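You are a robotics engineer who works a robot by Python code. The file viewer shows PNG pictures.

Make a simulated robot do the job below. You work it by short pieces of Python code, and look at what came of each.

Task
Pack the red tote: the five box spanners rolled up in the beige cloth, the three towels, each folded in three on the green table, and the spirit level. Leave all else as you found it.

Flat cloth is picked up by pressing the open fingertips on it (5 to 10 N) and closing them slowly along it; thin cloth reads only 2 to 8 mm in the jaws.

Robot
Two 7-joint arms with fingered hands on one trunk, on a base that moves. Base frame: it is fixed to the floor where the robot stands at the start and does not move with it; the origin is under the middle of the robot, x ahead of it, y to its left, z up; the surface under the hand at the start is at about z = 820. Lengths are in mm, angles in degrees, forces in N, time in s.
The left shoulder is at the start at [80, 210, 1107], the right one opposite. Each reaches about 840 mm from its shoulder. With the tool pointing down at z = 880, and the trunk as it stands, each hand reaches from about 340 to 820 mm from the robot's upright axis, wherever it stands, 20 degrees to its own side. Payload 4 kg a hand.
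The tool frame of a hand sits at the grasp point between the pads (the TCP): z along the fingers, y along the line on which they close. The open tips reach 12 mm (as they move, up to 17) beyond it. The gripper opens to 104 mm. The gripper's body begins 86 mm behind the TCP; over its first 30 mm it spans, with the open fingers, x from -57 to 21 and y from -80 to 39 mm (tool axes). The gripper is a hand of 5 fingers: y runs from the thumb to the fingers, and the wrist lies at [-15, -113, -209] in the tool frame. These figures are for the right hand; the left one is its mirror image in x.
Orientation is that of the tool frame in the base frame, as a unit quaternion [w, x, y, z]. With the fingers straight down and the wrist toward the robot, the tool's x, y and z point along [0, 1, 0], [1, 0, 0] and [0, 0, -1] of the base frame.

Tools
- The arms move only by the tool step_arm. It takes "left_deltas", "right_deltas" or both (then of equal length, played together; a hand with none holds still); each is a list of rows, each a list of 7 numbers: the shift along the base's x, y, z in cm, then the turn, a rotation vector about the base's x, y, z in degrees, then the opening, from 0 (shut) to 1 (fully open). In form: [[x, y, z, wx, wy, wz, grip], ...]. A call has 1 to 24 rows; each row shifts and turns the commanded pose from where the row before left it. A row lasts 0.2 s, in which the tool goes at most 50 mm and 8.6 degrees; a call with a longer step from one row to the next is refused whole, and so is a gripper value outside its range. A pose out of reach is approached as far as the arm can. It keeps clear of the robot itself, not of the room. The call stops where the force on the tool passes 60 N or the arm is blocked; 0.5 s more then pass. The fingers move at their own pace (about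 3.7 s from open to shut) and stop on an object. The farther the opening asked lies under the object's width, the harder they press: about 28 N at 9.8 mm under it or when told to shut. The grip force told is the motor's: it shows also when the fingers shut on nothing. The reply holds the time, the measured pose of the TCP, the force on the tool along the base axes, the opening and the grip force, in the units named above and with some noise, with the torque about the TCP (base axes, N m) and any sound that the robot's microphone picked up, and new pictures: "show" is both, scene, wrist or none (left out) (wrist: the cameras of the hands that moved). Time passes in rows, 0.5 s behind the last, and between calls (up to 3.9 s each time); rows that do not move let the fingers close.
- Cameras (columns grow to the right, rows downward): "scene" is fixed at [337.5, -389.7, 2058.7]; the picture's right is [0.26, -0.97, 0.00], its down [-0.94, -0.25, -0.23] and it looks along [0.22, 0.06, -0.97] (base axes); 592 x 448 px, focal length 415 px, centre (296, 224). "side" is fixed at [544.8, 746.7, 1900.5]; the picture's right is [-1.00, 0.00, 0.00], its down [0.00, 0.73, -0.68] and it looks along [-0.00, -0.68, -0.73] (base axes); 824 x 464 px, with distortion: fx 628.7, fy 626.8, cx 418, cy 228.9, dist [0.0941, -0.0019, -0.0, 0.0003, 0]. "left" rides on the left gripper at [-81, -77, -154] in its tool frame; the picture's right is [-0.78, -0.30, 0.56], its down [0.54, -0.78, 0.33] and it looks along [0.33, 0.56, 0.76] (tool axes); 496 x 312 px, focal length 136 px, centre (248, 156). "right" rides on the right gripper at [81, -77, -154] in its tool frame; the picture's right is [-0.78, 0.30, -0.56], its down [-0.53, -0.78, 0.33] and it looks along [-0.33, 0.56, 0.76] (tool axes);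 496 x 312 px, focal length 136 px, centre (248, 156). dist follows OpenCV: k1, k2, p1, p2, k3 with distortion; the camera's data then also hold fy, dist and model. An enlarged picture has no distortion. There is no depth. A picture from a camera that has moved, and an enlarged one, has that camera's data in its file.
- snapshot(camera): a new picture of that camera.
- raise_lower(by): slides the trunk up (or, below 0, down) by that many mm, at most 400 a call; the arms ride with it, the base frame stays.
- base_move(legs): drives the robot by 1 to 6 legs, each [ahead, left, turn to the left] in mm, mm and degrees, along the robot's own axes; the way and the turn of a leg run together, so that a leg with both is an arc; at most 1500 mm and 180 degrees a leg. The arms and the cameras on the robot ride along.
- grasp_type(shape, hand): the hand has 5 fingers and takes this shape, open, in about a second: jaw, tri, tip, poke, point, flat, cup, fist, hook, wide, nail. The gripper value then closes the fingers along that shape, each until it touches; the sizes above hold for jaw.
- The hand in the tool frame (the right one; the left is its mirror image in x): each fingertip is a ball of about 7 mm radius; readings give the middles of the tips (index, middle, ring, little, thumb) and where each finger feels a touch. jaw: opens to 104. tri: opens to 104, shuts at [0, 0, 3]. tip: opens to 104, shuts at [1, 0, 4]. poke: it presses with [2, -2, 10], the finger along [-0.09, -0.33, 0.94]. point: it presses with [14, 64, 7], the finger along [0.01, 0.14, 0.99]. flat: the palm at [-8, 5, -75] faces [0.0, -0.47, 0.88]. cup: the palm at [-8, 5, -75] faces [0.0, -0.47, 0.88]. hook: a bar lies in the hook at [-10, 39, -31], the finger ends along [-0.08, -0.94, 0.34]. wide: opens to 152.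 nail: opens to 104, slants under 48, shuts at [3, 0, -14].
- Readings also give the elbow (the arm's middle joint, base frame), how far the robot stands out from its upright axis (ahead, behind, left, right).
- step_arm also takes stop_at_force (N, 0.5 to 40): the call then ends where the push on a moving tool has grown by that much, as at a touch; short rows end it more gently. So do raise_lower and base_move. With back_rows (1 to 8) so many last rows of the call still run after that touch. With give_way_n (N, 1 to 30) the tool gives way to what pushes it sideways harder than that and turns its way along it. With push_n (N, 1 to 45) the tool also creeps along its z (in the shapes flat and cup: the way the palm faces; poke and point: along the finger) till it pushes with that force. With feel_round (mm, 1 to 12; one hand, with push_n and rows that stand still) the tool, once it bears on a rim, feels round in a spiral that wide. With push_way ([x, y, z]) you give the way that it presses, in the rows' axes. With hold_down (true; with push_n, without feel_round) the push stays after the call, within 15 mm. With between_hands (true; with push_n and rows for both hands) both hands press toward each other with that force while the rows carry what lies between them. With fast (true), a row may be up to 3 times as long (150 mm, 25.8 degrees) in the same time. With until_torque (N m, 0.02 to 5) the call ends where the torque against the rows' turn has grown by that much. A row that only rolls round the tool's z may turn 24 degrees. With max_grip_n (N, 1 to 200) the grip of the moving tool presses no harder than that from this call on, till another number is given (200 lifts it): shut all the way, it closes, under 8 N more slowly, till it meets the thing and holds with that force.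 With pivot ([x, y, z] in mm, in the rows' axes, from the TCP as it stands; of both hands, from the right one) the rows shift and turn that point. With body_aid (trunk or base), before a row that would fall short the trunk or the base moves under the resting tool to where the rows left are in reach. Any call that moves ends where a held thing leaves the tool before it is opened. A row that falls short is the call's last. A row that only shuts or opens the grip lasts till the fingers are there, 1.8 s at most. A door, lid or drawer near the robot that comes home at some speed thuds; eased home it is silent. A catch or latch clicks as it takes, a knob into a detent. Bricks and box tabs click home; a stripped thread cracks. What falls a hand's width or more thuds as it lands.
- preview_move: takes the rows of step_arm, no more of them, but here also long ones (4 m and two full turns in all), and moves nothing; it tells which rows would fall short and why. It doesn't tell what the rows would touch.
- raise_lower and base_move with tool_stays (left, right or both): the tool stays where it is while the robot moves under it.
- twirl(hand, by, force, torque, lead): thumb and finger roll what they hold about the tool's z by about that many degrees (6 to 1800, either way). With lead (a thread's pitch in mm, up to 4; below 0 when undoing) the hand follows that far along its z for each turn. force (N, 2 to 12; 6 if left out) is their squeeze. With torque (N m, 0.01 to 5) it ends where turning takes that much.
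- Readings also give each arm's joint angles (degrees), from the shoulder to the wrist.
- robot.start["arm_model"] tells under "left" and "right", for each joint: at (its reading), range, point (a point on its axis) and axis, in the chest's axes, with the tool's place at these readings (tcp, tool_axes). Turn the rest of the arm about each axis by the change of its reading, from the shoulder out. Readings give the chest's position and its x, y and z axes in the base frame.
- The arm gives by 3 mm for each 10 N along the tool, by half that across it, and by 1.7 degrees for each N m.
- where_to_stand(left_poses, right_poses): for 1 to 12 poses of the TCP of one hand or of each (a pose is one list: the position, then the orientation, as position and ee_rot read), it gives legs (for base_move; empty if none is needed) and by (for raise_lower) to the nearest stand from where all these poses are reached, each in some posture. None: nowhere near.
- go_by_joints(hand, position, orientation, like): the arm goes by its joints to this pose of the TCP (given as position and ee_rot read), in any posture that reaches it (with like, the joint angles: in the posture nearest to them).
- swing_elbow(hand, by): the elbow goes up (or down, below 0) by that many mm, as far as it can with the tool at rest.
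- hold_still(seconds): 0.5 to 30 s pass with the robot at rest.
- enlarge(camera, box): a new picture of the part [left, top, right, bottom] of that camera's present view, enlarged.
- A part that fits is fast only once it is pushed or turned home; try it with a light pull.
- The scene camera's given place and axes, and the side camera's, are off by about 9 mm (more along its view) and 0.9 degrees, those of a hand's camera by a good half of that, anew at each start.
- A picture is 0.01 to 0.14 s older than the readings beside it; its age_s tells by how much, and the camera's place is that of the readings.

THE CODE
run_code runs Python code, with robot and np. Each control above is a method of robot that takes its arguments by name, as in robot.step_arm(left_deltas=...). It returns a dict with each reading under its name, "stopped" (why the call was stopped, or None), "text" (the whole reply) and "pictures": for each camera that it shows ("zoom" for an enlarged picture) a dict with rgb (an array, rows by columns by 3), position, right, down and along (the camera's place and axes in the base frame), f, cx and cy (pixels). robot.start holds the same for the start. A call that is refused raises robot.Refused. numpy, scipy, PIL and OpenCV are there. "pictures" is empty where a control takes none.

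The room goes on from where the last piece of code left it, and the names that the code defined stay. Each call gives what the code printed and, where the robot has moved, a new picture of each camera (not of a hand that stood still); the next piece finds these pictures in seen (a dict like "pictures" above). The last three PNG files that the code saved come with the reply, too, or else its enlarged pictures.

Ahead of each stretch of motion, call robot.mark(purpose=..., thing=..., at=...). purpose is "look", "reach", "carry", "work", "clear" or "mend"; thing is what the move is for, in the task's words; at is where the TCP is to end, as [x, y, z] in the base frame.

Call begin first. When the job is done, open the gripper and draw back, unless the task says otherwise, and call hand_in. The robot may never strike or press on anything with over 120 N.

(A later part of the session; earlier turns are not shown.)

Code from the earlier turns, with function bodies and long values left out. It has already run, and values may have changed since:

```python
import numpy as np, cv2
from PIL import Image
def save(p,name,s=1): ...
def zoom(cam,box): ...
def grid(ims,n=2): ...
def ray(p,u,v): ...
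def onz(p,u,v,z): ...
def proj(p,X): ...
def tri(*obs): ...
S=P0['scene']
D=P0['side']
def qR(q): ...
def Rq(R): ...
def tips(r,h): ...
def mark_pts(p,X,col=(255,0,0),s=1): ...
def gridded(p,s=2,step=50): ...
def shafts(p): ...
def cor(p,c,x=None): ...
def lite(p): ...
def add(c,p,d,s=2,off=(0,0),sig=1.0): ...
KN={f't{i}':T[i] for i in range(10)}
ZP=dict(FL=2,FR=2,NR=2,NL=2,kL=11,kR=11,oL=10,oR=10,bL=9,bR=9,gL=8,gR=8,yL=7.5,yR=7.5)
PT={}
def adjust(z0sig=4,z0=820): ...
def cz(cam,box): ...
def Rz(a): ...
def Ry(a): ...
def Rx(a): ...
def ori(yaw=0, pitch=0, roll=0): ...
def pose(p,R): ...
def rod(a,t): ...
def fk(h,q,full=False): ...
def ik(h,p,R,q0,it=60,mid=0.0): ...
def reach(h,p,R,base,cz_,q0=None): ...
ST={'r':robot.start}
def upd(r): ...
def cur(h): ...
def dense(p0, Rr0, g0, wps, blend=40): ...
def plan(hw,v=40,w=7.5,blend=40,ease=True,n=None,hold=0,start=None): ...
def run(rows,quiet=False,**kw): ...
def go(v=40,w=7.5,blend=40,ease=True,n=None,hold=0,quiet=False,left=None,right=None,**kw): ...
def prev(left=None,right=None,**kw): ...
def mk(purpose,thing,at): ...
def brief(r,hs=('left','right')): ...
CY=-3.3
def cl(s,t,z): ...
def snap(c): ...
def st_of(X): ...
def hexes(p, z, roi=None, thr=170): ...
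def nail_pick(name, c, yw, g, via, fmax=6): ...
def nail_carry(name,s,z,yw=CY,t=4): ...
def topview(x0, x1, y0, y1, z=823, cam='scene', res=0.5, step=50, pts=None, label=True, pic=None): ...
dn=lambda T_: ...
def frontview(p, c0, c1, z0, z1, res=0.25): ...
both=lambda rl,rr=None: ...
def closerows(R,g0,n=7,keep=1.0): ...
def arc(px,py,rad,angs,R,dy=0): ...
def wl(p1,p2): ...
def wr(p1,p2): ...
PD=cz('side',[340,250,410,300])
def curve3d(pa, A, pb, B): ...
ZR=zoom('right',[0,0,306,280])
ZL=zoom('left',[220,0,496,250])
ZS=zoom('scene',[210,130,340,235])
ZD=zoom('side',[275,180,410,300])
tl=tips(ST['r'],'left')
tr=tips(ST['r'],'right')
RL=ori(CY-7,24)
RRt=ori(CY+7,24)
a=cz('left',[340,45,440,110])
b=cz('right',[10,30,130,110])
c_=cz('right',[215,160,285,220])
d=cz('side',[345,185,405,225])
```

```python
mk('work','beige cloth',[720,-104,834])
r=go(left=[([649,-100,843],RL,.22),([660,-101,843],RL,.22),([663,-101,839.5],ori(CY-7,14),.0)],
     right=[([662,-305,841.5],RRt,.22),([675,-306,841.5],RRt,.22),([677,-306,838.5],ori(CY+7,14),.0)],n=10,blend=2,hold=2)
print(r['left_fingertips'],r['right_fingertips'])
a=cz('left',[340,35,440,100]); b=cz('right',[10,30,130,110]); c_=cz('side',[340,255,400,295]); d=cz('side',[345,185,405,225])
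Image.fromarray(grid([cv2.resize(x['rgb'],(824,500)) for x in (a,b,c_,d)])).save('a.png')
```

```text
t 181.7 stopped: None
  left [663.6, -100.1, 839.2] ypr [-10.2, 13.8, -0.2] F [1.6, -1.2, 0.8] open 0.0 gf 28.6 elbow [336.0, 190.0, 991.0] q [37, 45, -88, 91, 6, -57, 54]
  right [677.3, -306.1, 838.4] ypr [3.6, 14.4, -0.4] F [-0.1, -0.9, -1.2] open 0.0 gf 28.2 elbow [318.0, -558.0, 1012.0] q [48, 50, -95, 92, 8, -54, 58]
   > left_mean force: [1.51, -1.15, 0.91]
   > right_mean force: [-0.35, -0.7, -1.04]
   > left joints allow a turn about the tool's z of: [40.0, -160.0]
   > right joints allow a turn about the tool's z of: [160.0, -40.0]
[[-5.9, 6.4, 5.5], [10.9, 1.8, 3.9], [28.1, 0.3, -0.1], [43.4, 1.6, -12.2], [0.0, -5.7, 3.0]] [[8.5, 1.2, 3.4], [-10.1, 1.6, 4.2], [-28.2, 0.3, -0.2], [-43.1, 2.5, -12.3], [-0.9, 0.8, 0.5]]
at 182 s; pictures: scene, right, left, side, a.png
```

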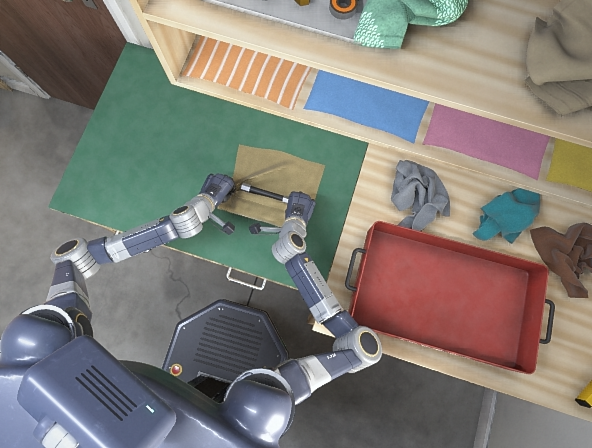

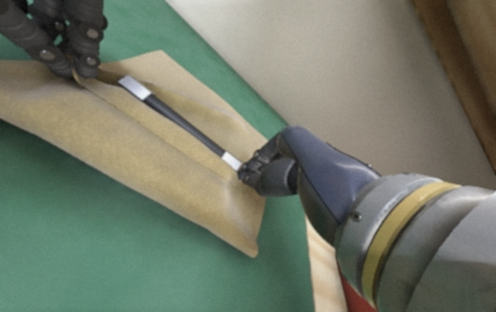

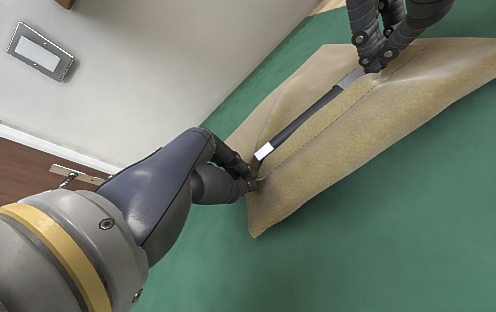

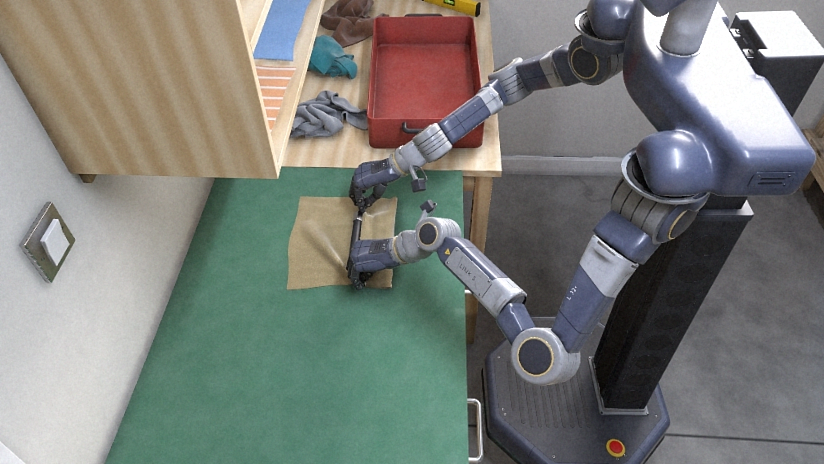

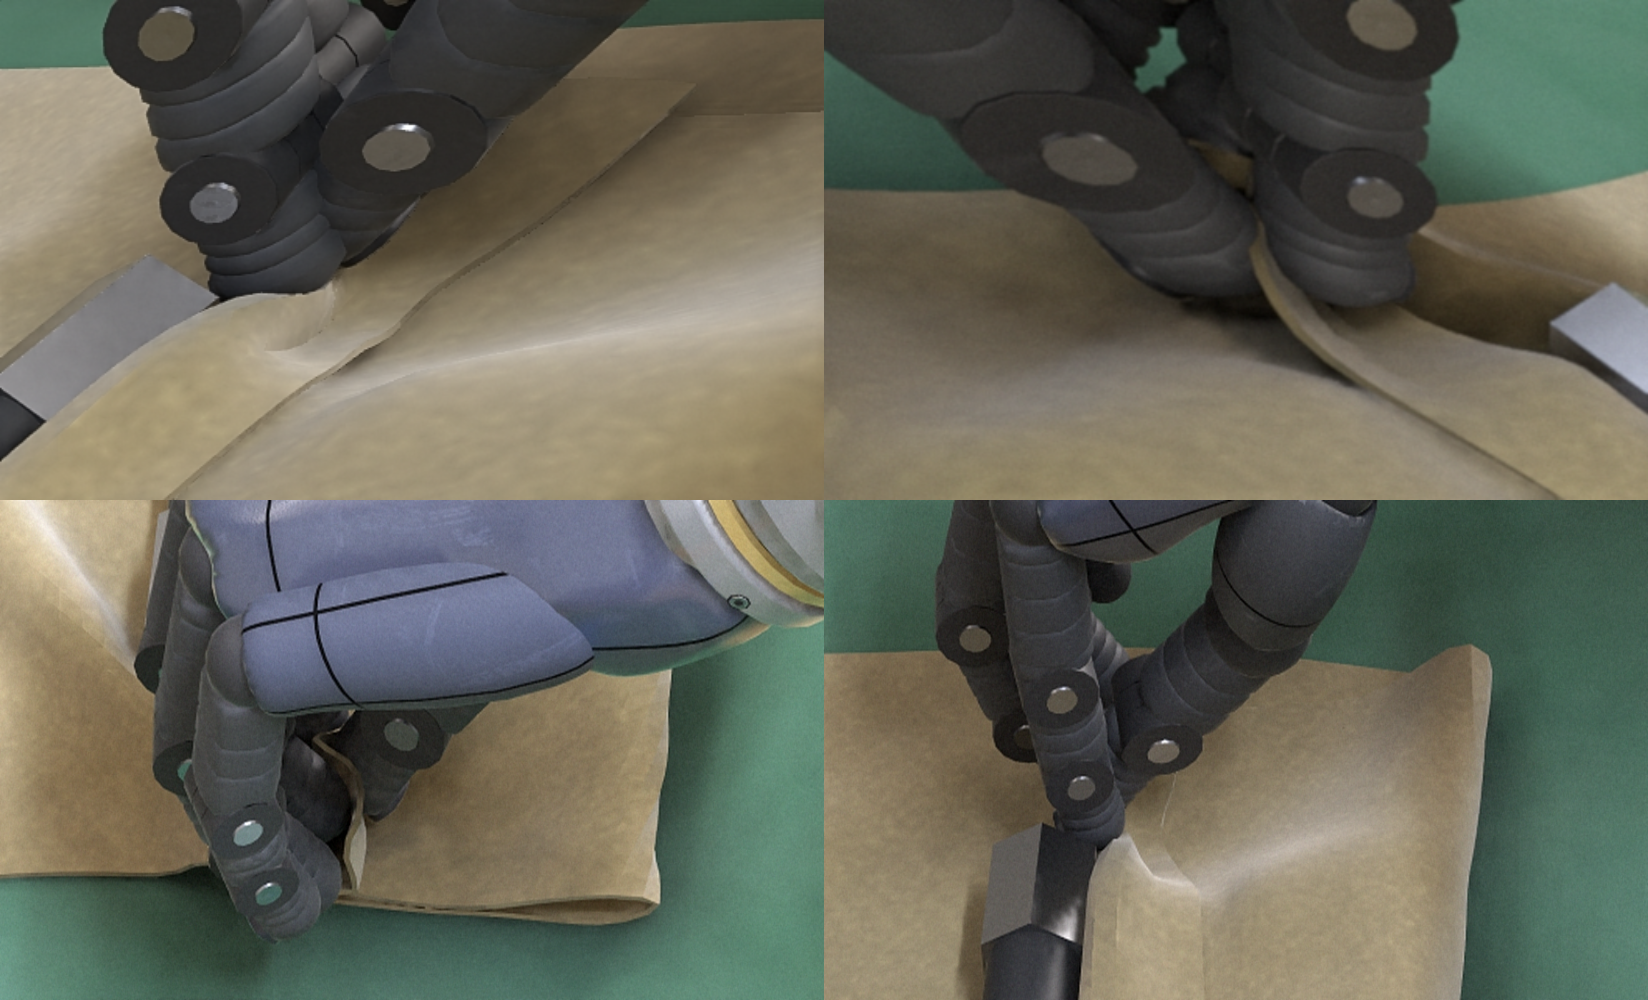

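```python
mk('mend','beige cloth',[648,-300,850])
r=go(left=[([668,-99,856],ori(CY-7,10),0),([682,-98,866],ori(CY-7,5),0)],
     right=[([672,-305,858],ori(CY+7,10),.2),([655,-303,858],ori(CY+7,6),.36)],n=8,blend=6)
a=cz('left',[230,20,470,200]); b=cz('right',[10,10,290,220]); d=cz('side',[335,185,415,295])
Image.fromarray(grid([a['rgb'],b['rgb']])).resize((1984,624)).save('a.png'); Image.fromarray(d['rgb']).save('b.png')
```

```text
t 183.9 stopped: None
  left [682.4, -98.7, 866.1] ypr [-10.1, 5.5, -0.1] F [1.0, 1.4, 0.4] open 0.0 gf 27.8 elbow [379.0, 183.0, 1025.0] q [30, 54, -80, 86, 23, -64, 47]
  right [654.9, -303.4, 857.9] ypr [3.7, 5.9, 0.2] F [0.7, -0.6, -0.9] open 38.6 gf 0.1 elbow [335.0, -564.0, 1032.0] q [46, 55, -91, 96, 22, -63, 53]
   > left joints allow a turn about the tool's z of: [130.0, -130.0]
   > right joints allow a turn about the tool's z of: [140.0, -190.0]
at 184 s; pictures: scene, right, left, side, a.png, b.png
```

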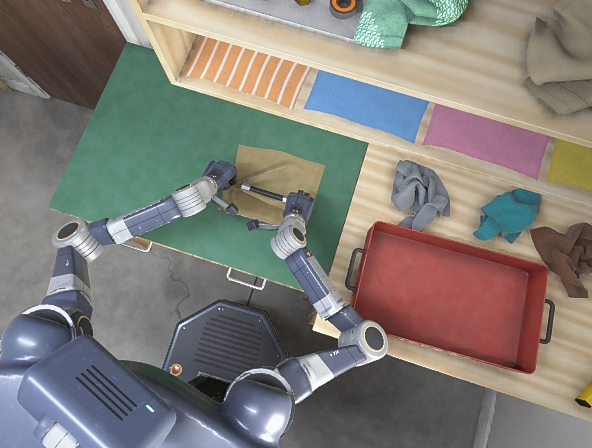

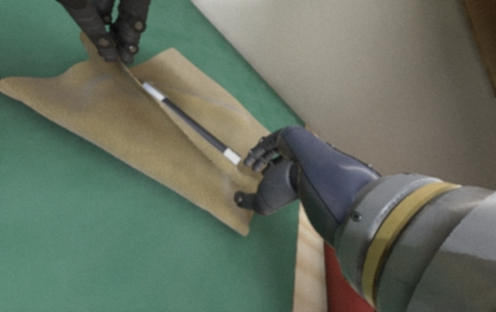

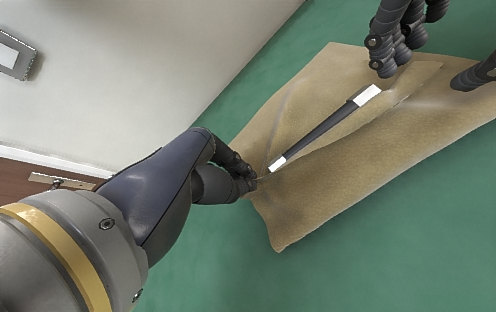

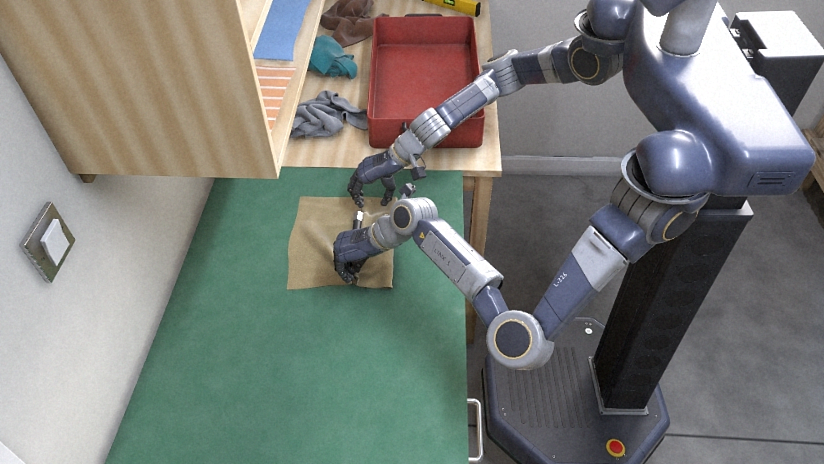

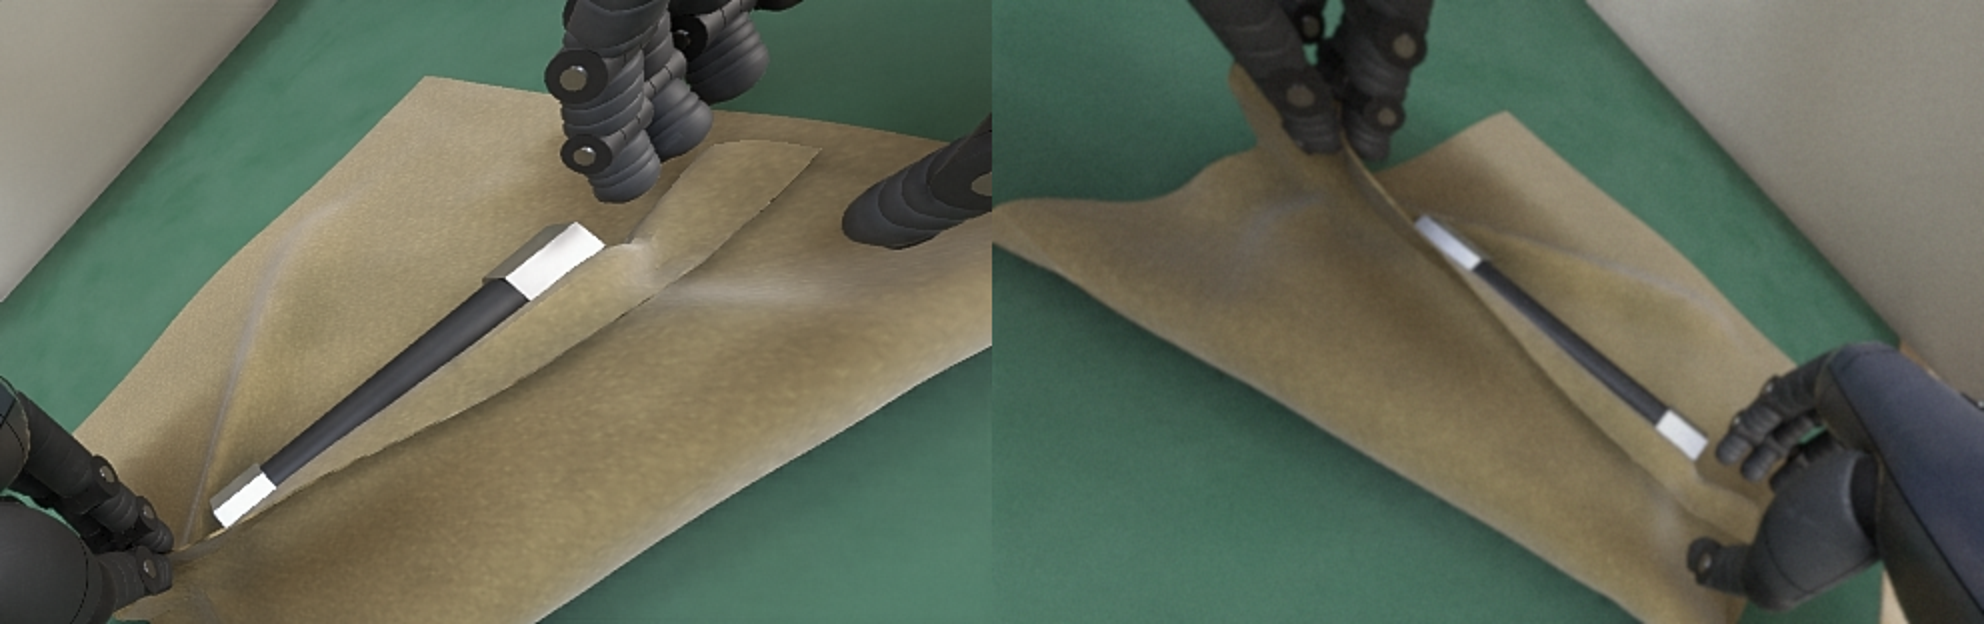

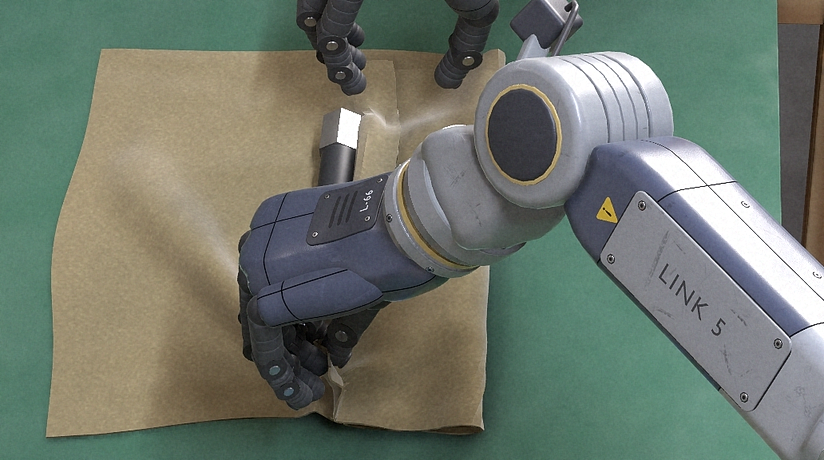

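```python
a=cz('left',[370,45,460,120]); d=cz('side',[345,190,400,225]); c_=cz('scene',[280,190,330,230])
Image.fromarray(gridded(a,3)).save('a.png'); Image.fromarray(gridded(d,2)).save('b.png')
```

```text
at 184 s; pictures: a.png, b.png
```

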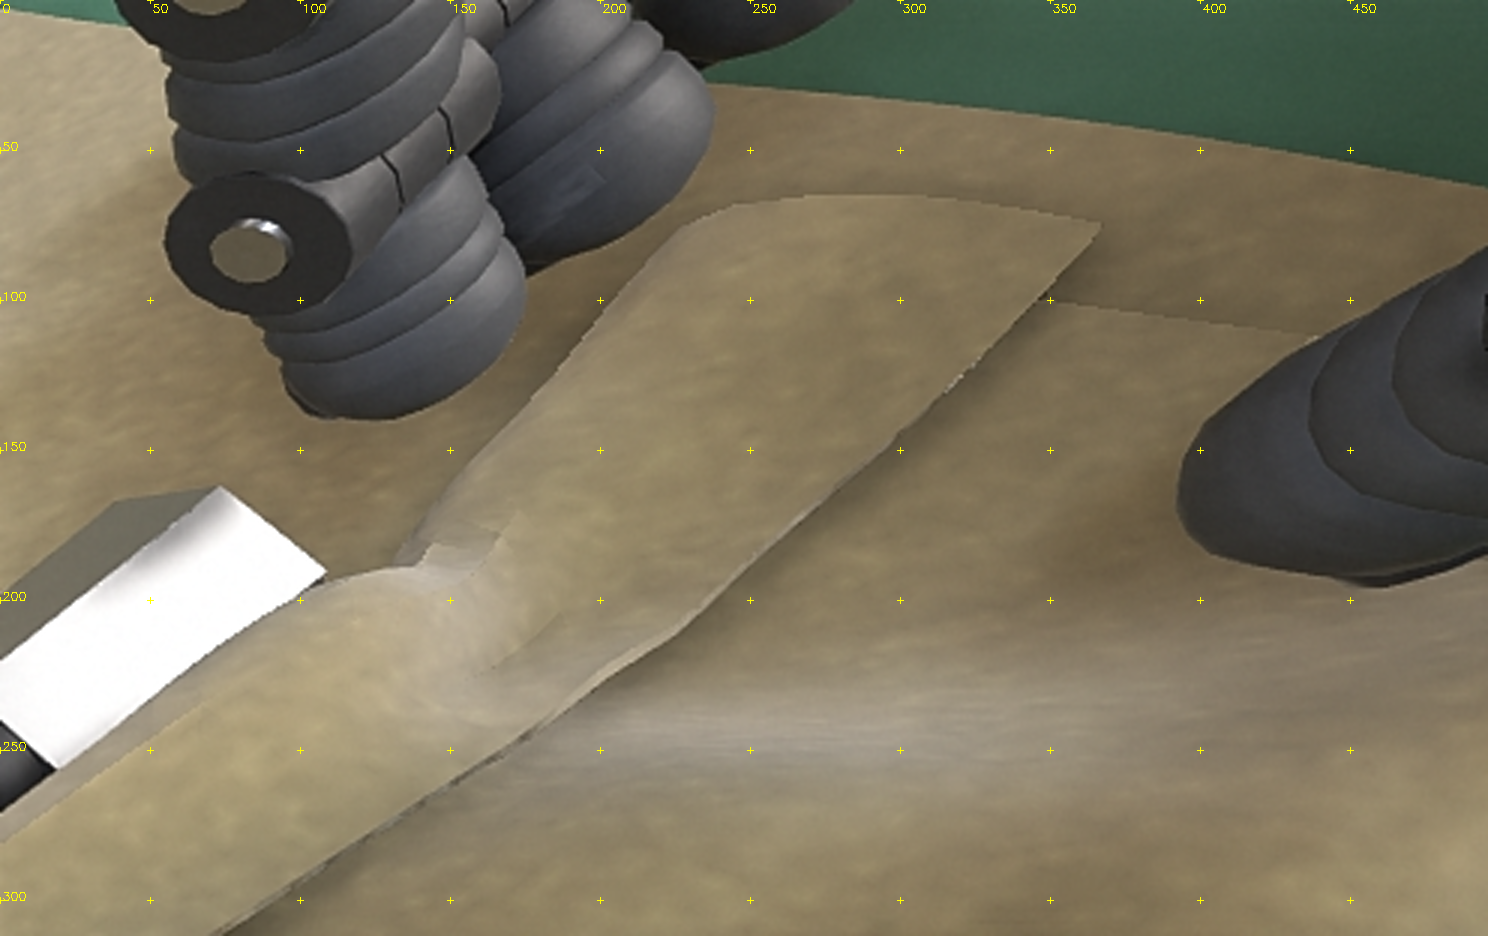

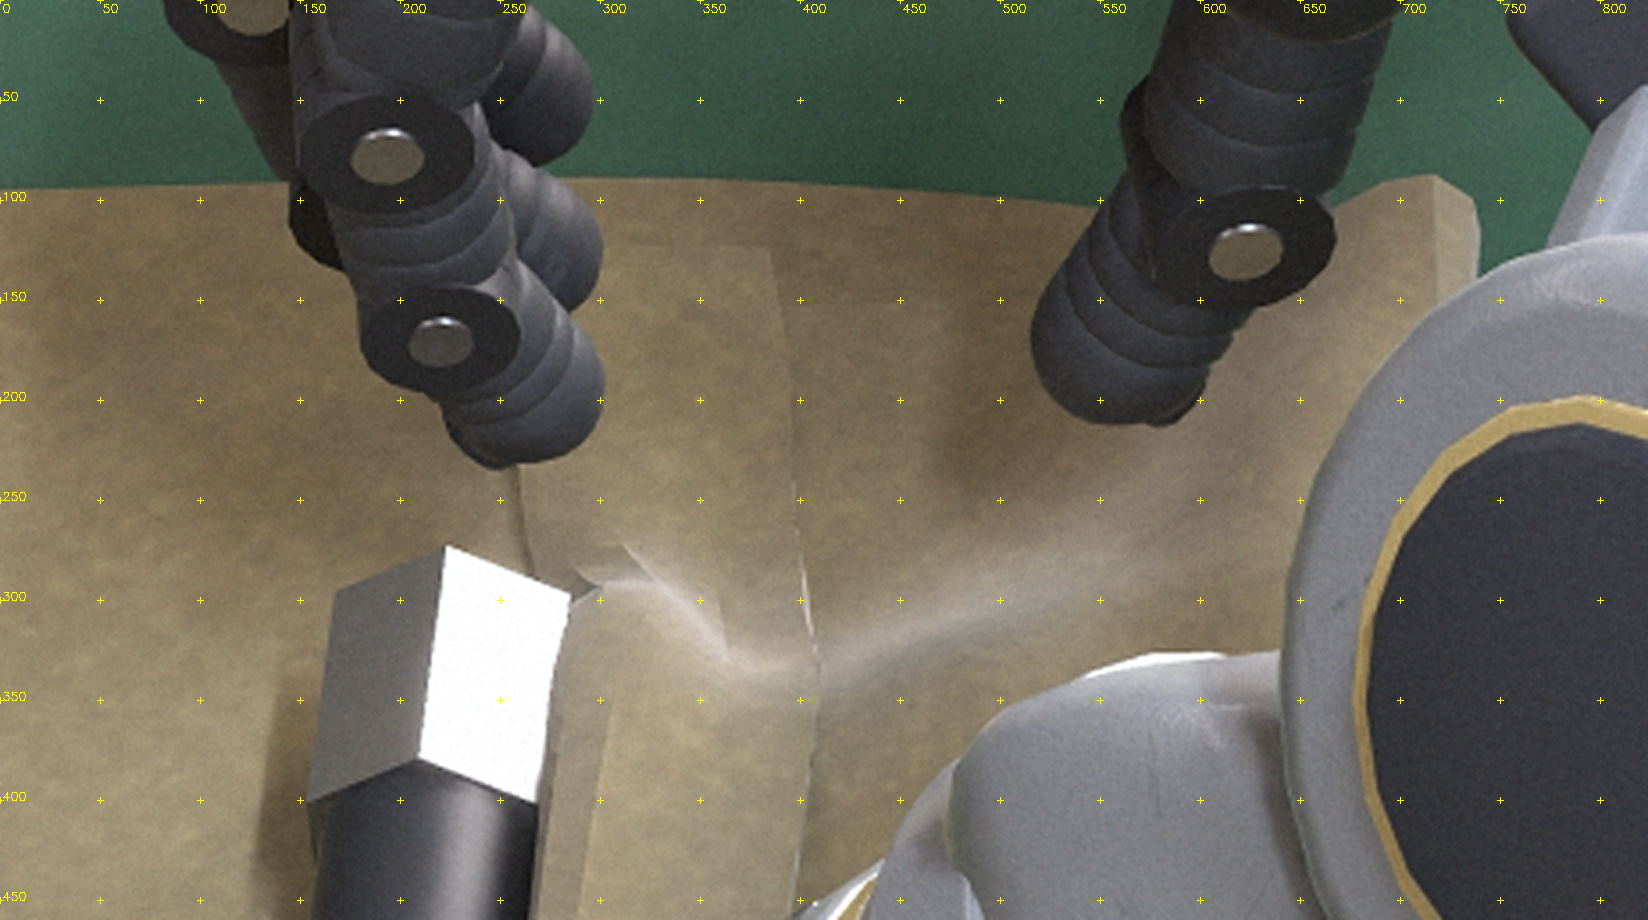

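```python
print(tri((a,1100/3,225/3),(d,768/2,247/2)),tri((a,680/3,625/3),(d,806/2,600/2)),tri((a,220/3,486/3),(d,446/2,546/2)))
RRt=ori(CY+5,4)
r=go(right=[([668,-311,850],RRt,.4),([670,-311,838],RRt,.4)],n=4,blend=4,quiet=True)
r=run({'right_deltas':[[0,0,-0.2,0,0,0,.4]]+[[0,0,0,0,0,0,.4]]*2},push_n=3); print(tips(r,'right').round(1))
r=run({'right_deltas':[[0.4,0,0,0,0,0,.4]]*6},push_n=3); print(tips(r,'right').round(1))
a=cz('left',[340,35,470,120]); d=cz('side',[335,185,400,225])
Image.fromarray(grid([cv2.resize(x['rgb'],(824,500)) for x in (a,d)])).save('a.png')
```

```text
(array([ 663.1, -342.6,  826.8]), [0.2, 0.2]) (array([ 658. , -300.7,  824.7]), [0.9, 0.9]) (array([ 688.2, -287.8,  843.7]), [0.1, 0.1])
t 186.4 stopped: None
  right [670.6, -310.9, 835.7] ypr [1.8, 3.7, 0.1] F [0.5, 0.5, 5.8] open 42.6 gf 0.0 elbow [344.0, -556.0, 1032.0] q [44, 55, -90, 89, 23, -61, 53]
   > left_mean force: [1.75, 0.67, 0.35]
   > right_mean force: [-0.22, 0.61, 4.79]
   > right joints allow a turn about the tool's z of: [150.0, -140.0]
[[ 698.6 -304.2  832.5]
 [ 698.9 -320.4  833.1]
 [ 700.5 -338.5  838. ]
 [ 700.8 -353.5  849.6]
 [ 642.1 -312.   830.6]]
t 188.1 stopped: None
  right [694.2, -310.7, 835.7] ypr [1.9, 3.9, 0.1] F [-1.4, 0.5, 1.1] open 41.8 gf 0.1 elbow [358.0, -548.0, 1038.0] q [40, 56, -88, 83, 26, -59, 51]
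   > right joints allow a turn about the tool's z of: [130.0, -120.0]
[[ 722.2 -304.   832.6]
 [ 722.6 -320.2  833.2]
 [ 724.1 -338.2  838.1]
 [ 724.4 -353.3  849.7]
 [ 667.  -311.4  830.7]]
at 188 s; pictures: scene, right, side, a.png
```

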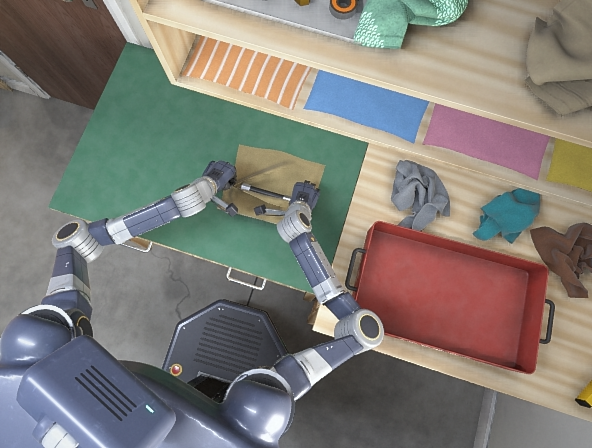

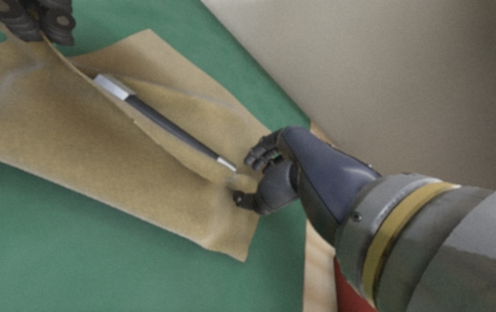

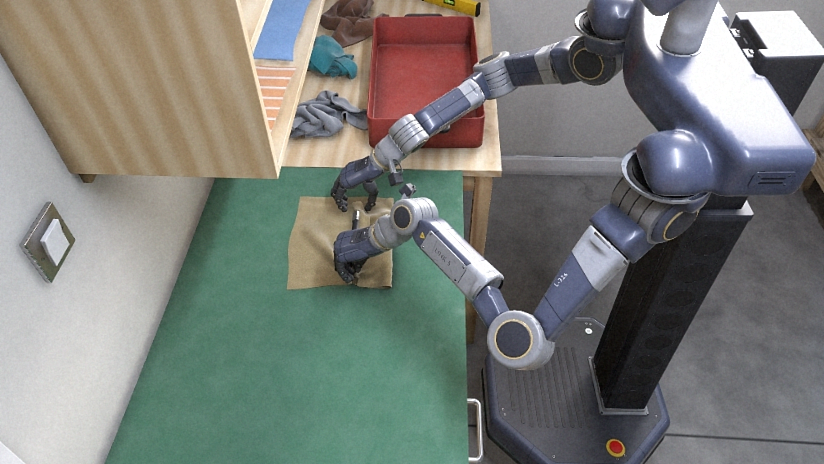

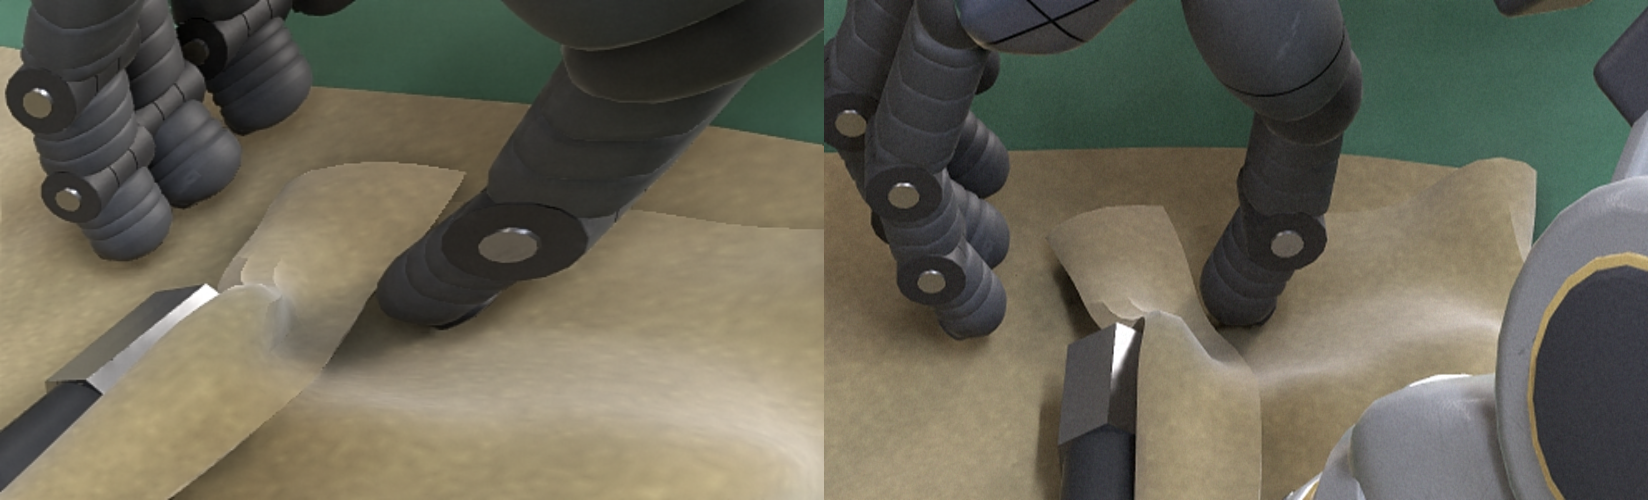

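```python
fa=lambda u,v:(a,u*496/824,v*312/500); fd=lambda u,v:(d,(u-824)*d['rgb'].shape[1]/824,v*d['rgb'].shape[0]/500)
print(tri(fa(465,172),fd(1165,207)),tri(fa(378,290),fd(1200,298)),tri(fa(298,172),fd(1052,230)))
c_=cz('right',[205,150,275,220]); Image.fromarray(c_['rgb']).resize((992,624)).save('a.png')
```

```text
(array([ 684.8, -337.1,  825.3]), [0.1, 0.1]) (array([ 675.4, -308.7,  827.9]), [0.8, 0.8]) (array([ 707.8, -328.2,  828.2]), [0.3, 0.3])
at 188 s; pictures: a.png
```

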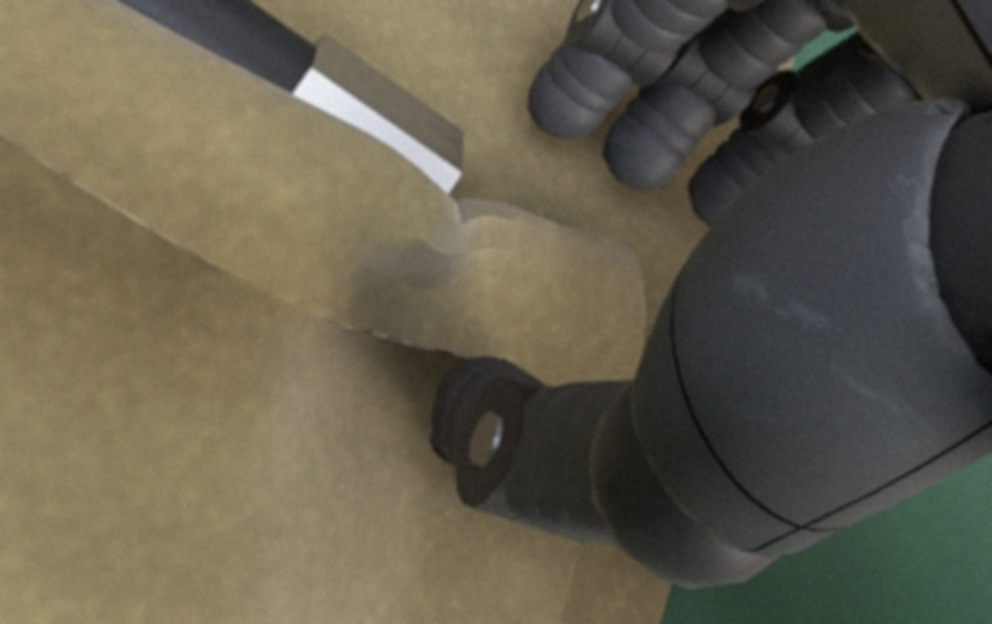

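```python
r=go(right=[([698,-311,837],RRt,.32),([699,-311,835.5],ori(CY+5,2),0)],n=9,blend=2,hold=2); print(r['right_fingertips'])
mk('work','beige cloth',[725,-308,836])
r=go(right=[([700,-309,862],ori(CY+5,0),0)],left=[([690,-99,866],ori(CY-7,0),0)],v=8)
a=cz('left',[230,20,470,200]); b=cz('right',[10,10,290,220]); d=cz('side',[325,175,415,295])
Image.fromarray(grid([a['rgb'],b['rgb']])).resize((1984,624)).save('a.png'); Image.fromarray(d['rgb']).save('b.png')
```

```text
t 190.8 stopped: None
  right [699.5, -311.5, 835.3] ypr [1.8, 2.2, -0.3] F [-1.4, 0.0, -0.9] open 0.0 gf 27.3 elbow [366.0, -544.0, 1042.0] q [38, 57, -87, 81, 28, -60, 49]
   > left_mean force: [1.38, 2.49, 0.44]
   > right_mean force: [-0.82, -0.19, -0.29]
   > right joints allow a turn about the tool's z of: [120.0, -110.0]
[[7.6, 4.4, 5.0], [-13.2, 1.0, 4.0], [-28.0, -0.7, 1.2], [-43.1, 2.2, -11.4], [-1.0, -2.5, 4.3]]
t 192.6 stopped: None
  left [689.6, -99.4, 866.2] ypr [-10.6, -0.1, 0.1] F [0.5, 0.9, -0.9] open 0.0 gf 28.1 elbow [399.0, 175.0, 1042.0] q [26, 58, -78, 80, 32, -66, 44]
  right [699.3, -308.4, 861.4] ypr [1.6, 0.0, 0.2] F [0.1, 0.3, -3.1] open 0.0 gf 3.7 elbow [376.0, -544.0, 1054.0] q [37, 60, -84, 82, 34, -64, 47]
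   > left joints allow a turn about the tool's z of: [110.0, -110.0]
   > right joints allow a turn about the tool's z of: [120.0, -110.0]
at 193 s; pictures: scene, right, left, side, a.png, b.png
```

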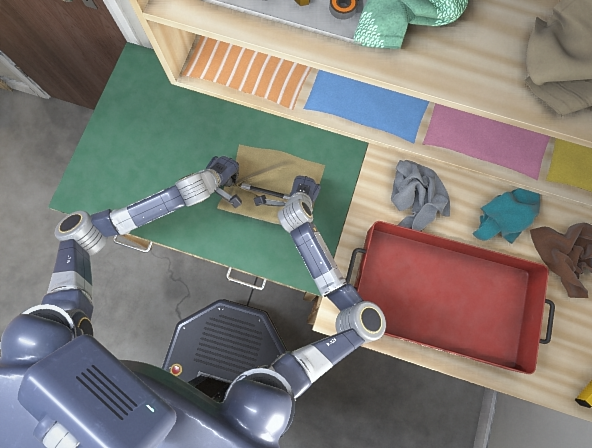

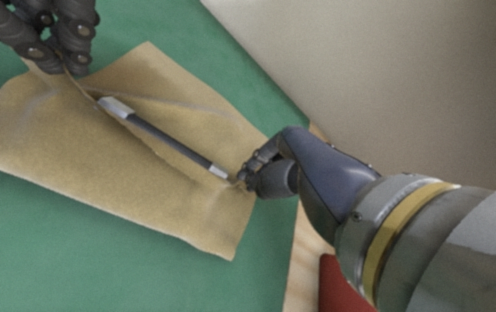

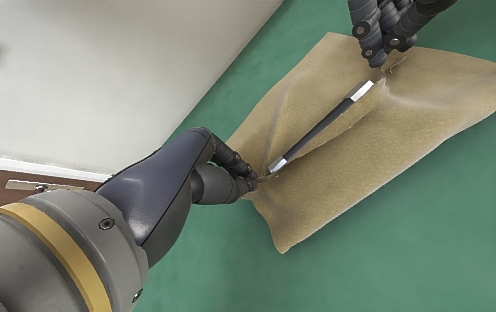

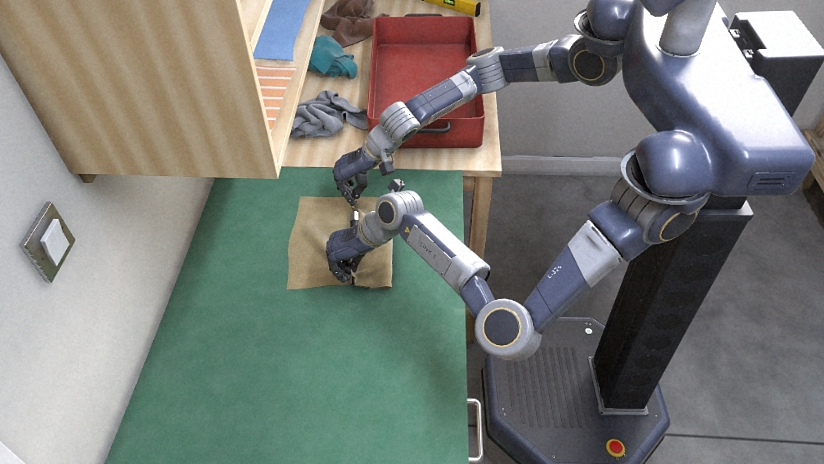

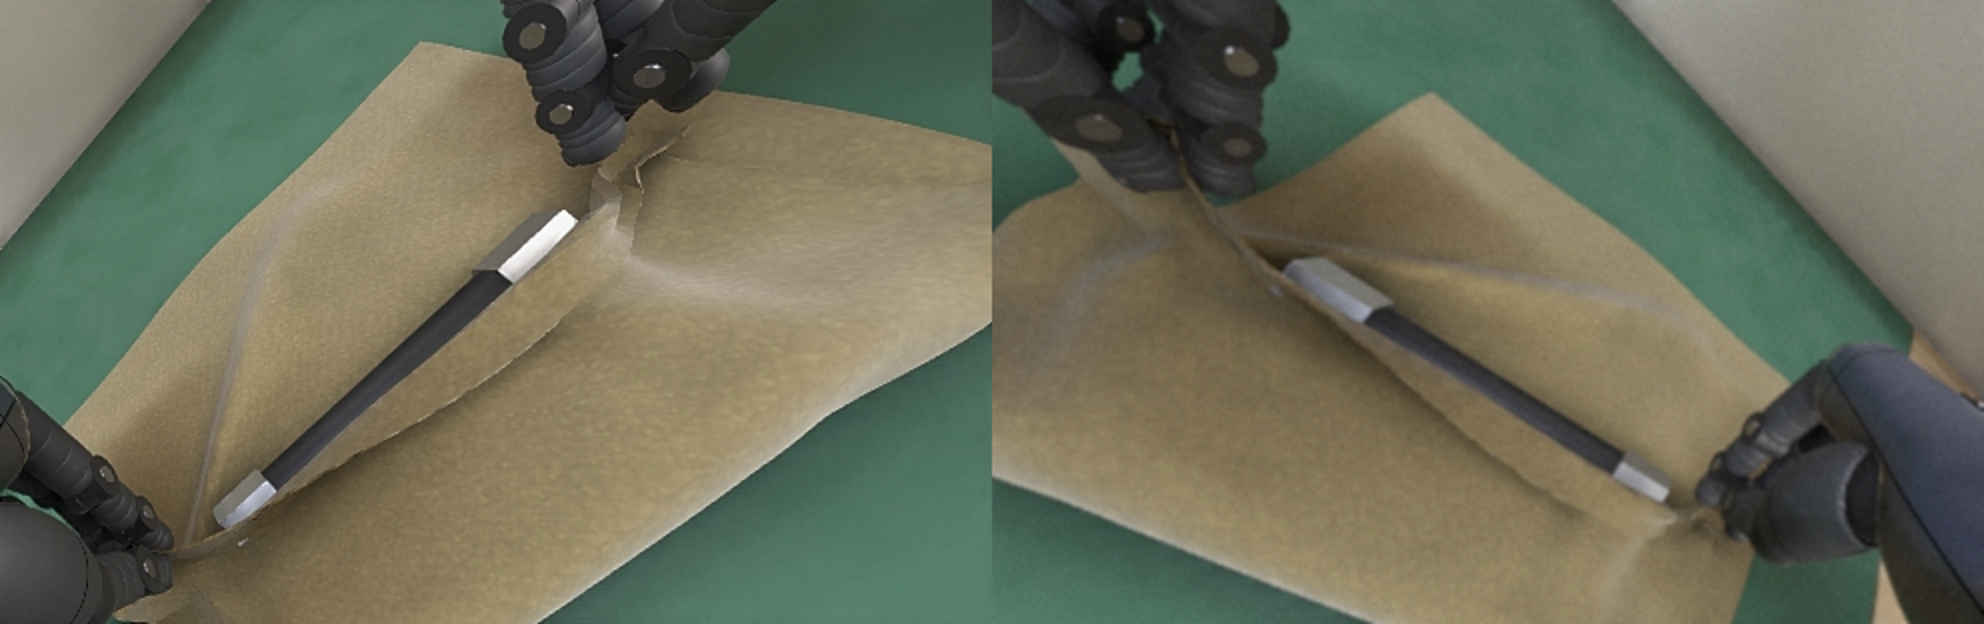

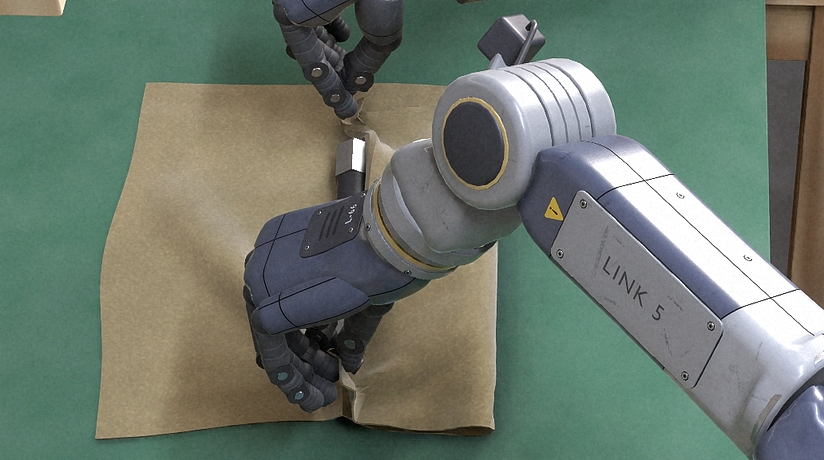

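```python
a=cz('left',[350,35,440,110]); d=cz('side',[335,190,390,225]); c_=cz('right',[205,150,275,220])
Image.fromarray(grid([gridded(a,2),gridded(c_,2)])).save('a.png'); Image.fromarray(gridded(d,2)).save('b.png')
```

```text
at 193 s; pictures: a.png, b.png
```

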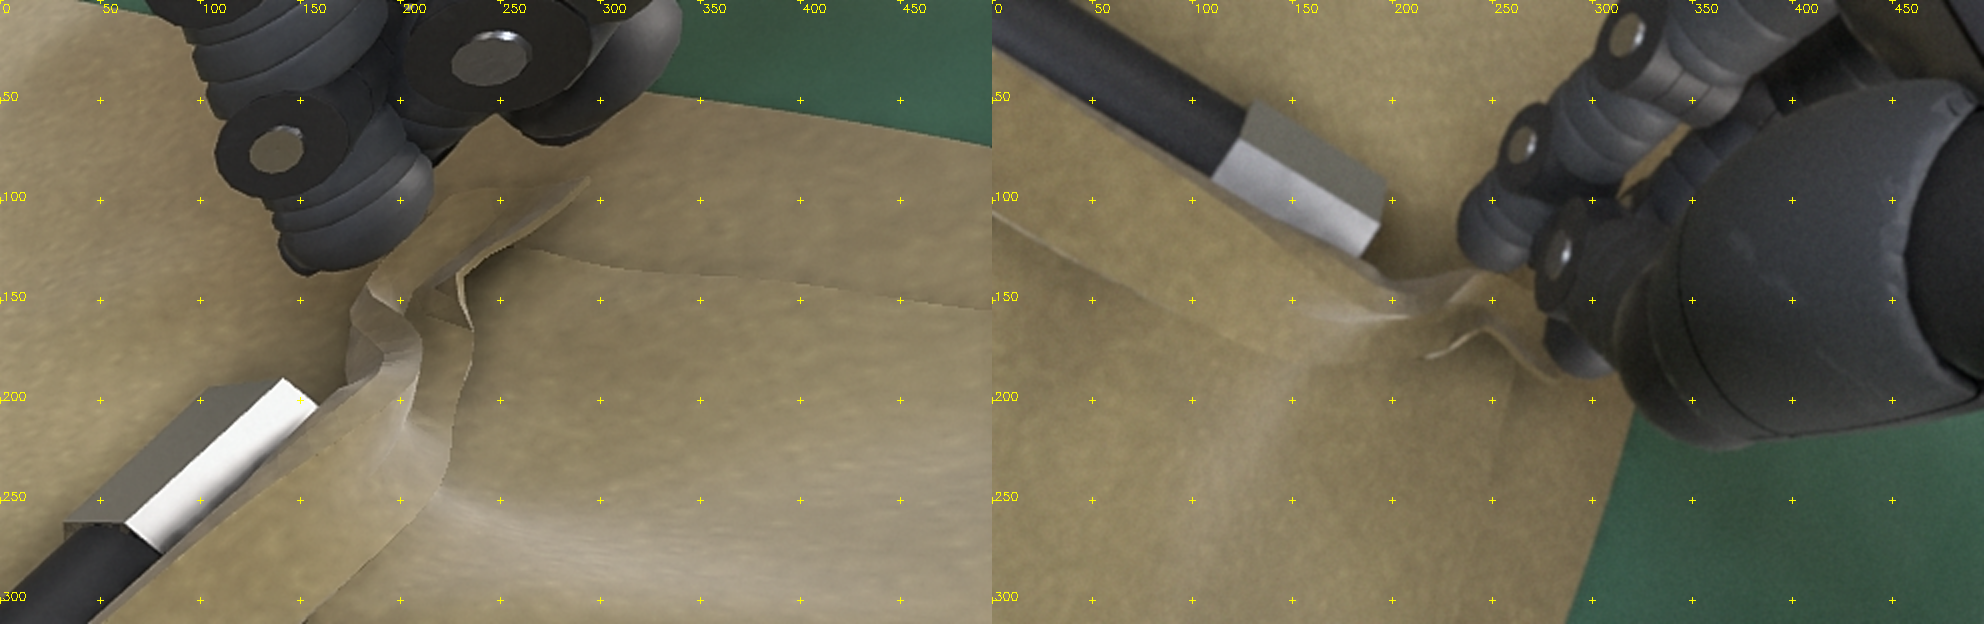

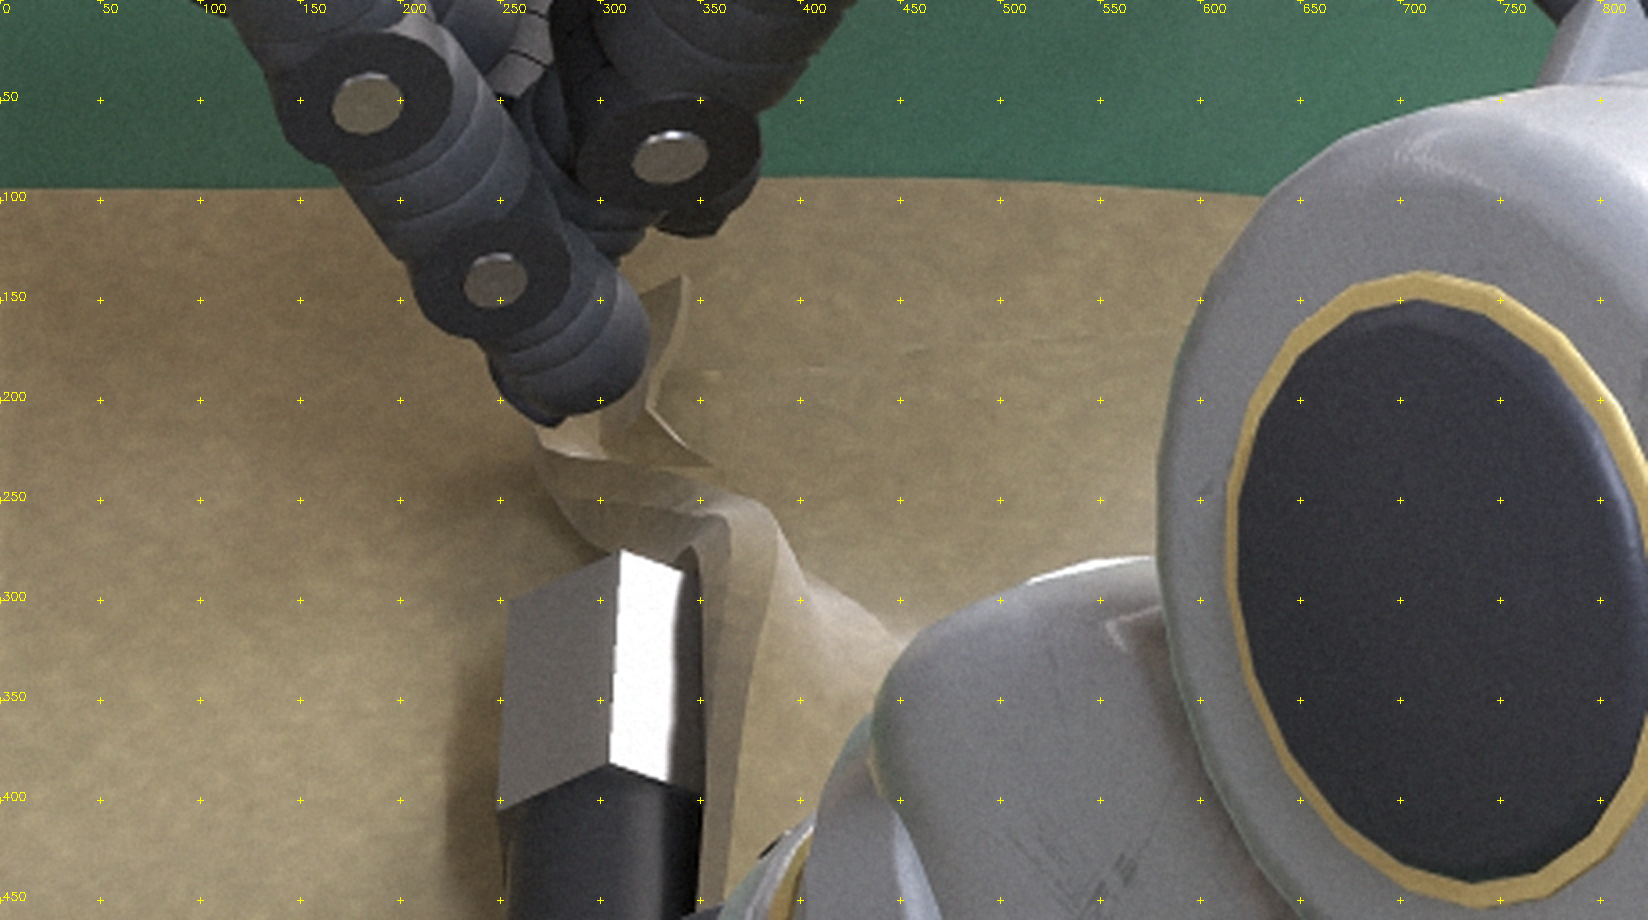

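```python
K1=tri((a,588/2,180/2),(d,685/2,278/2)); K2=tri((a,460/2,275/2),(d,648/2,407/2)); K3=tri((a,472/2,328/2),(d,712/2,465/2)); print(K1,K2,K3, tri((a,370/2,285/2),(d,545/2,445/2)))
```

```text
(array([ 693.8, -332.7,  832.7]), [0.1, 0.1]) (array([ 696.3, -317.2,  831.6]), [0.2, 0.2]) (array([ 690.4, -313.3,  828.1]), [0.1, 0.1]) (array([ 705.5, -313.8,  830. ]), [0.2, 0.2])
at 193 s; pictures: none, as the robot has not moved
```

```python
c_=cz('right',[90,85,250,215]); a=cz('left',[255,70,405,190]); s_=cz('scene',[222,170,300,225])
Image.fromarray(grid([gridded(a,2),gridded(c_,2)])).save('a.png'); Image.fromarray(gridded(s_,2)).save('b.png')
```

```text
at 193 s; pictures: a.png, b.png
```

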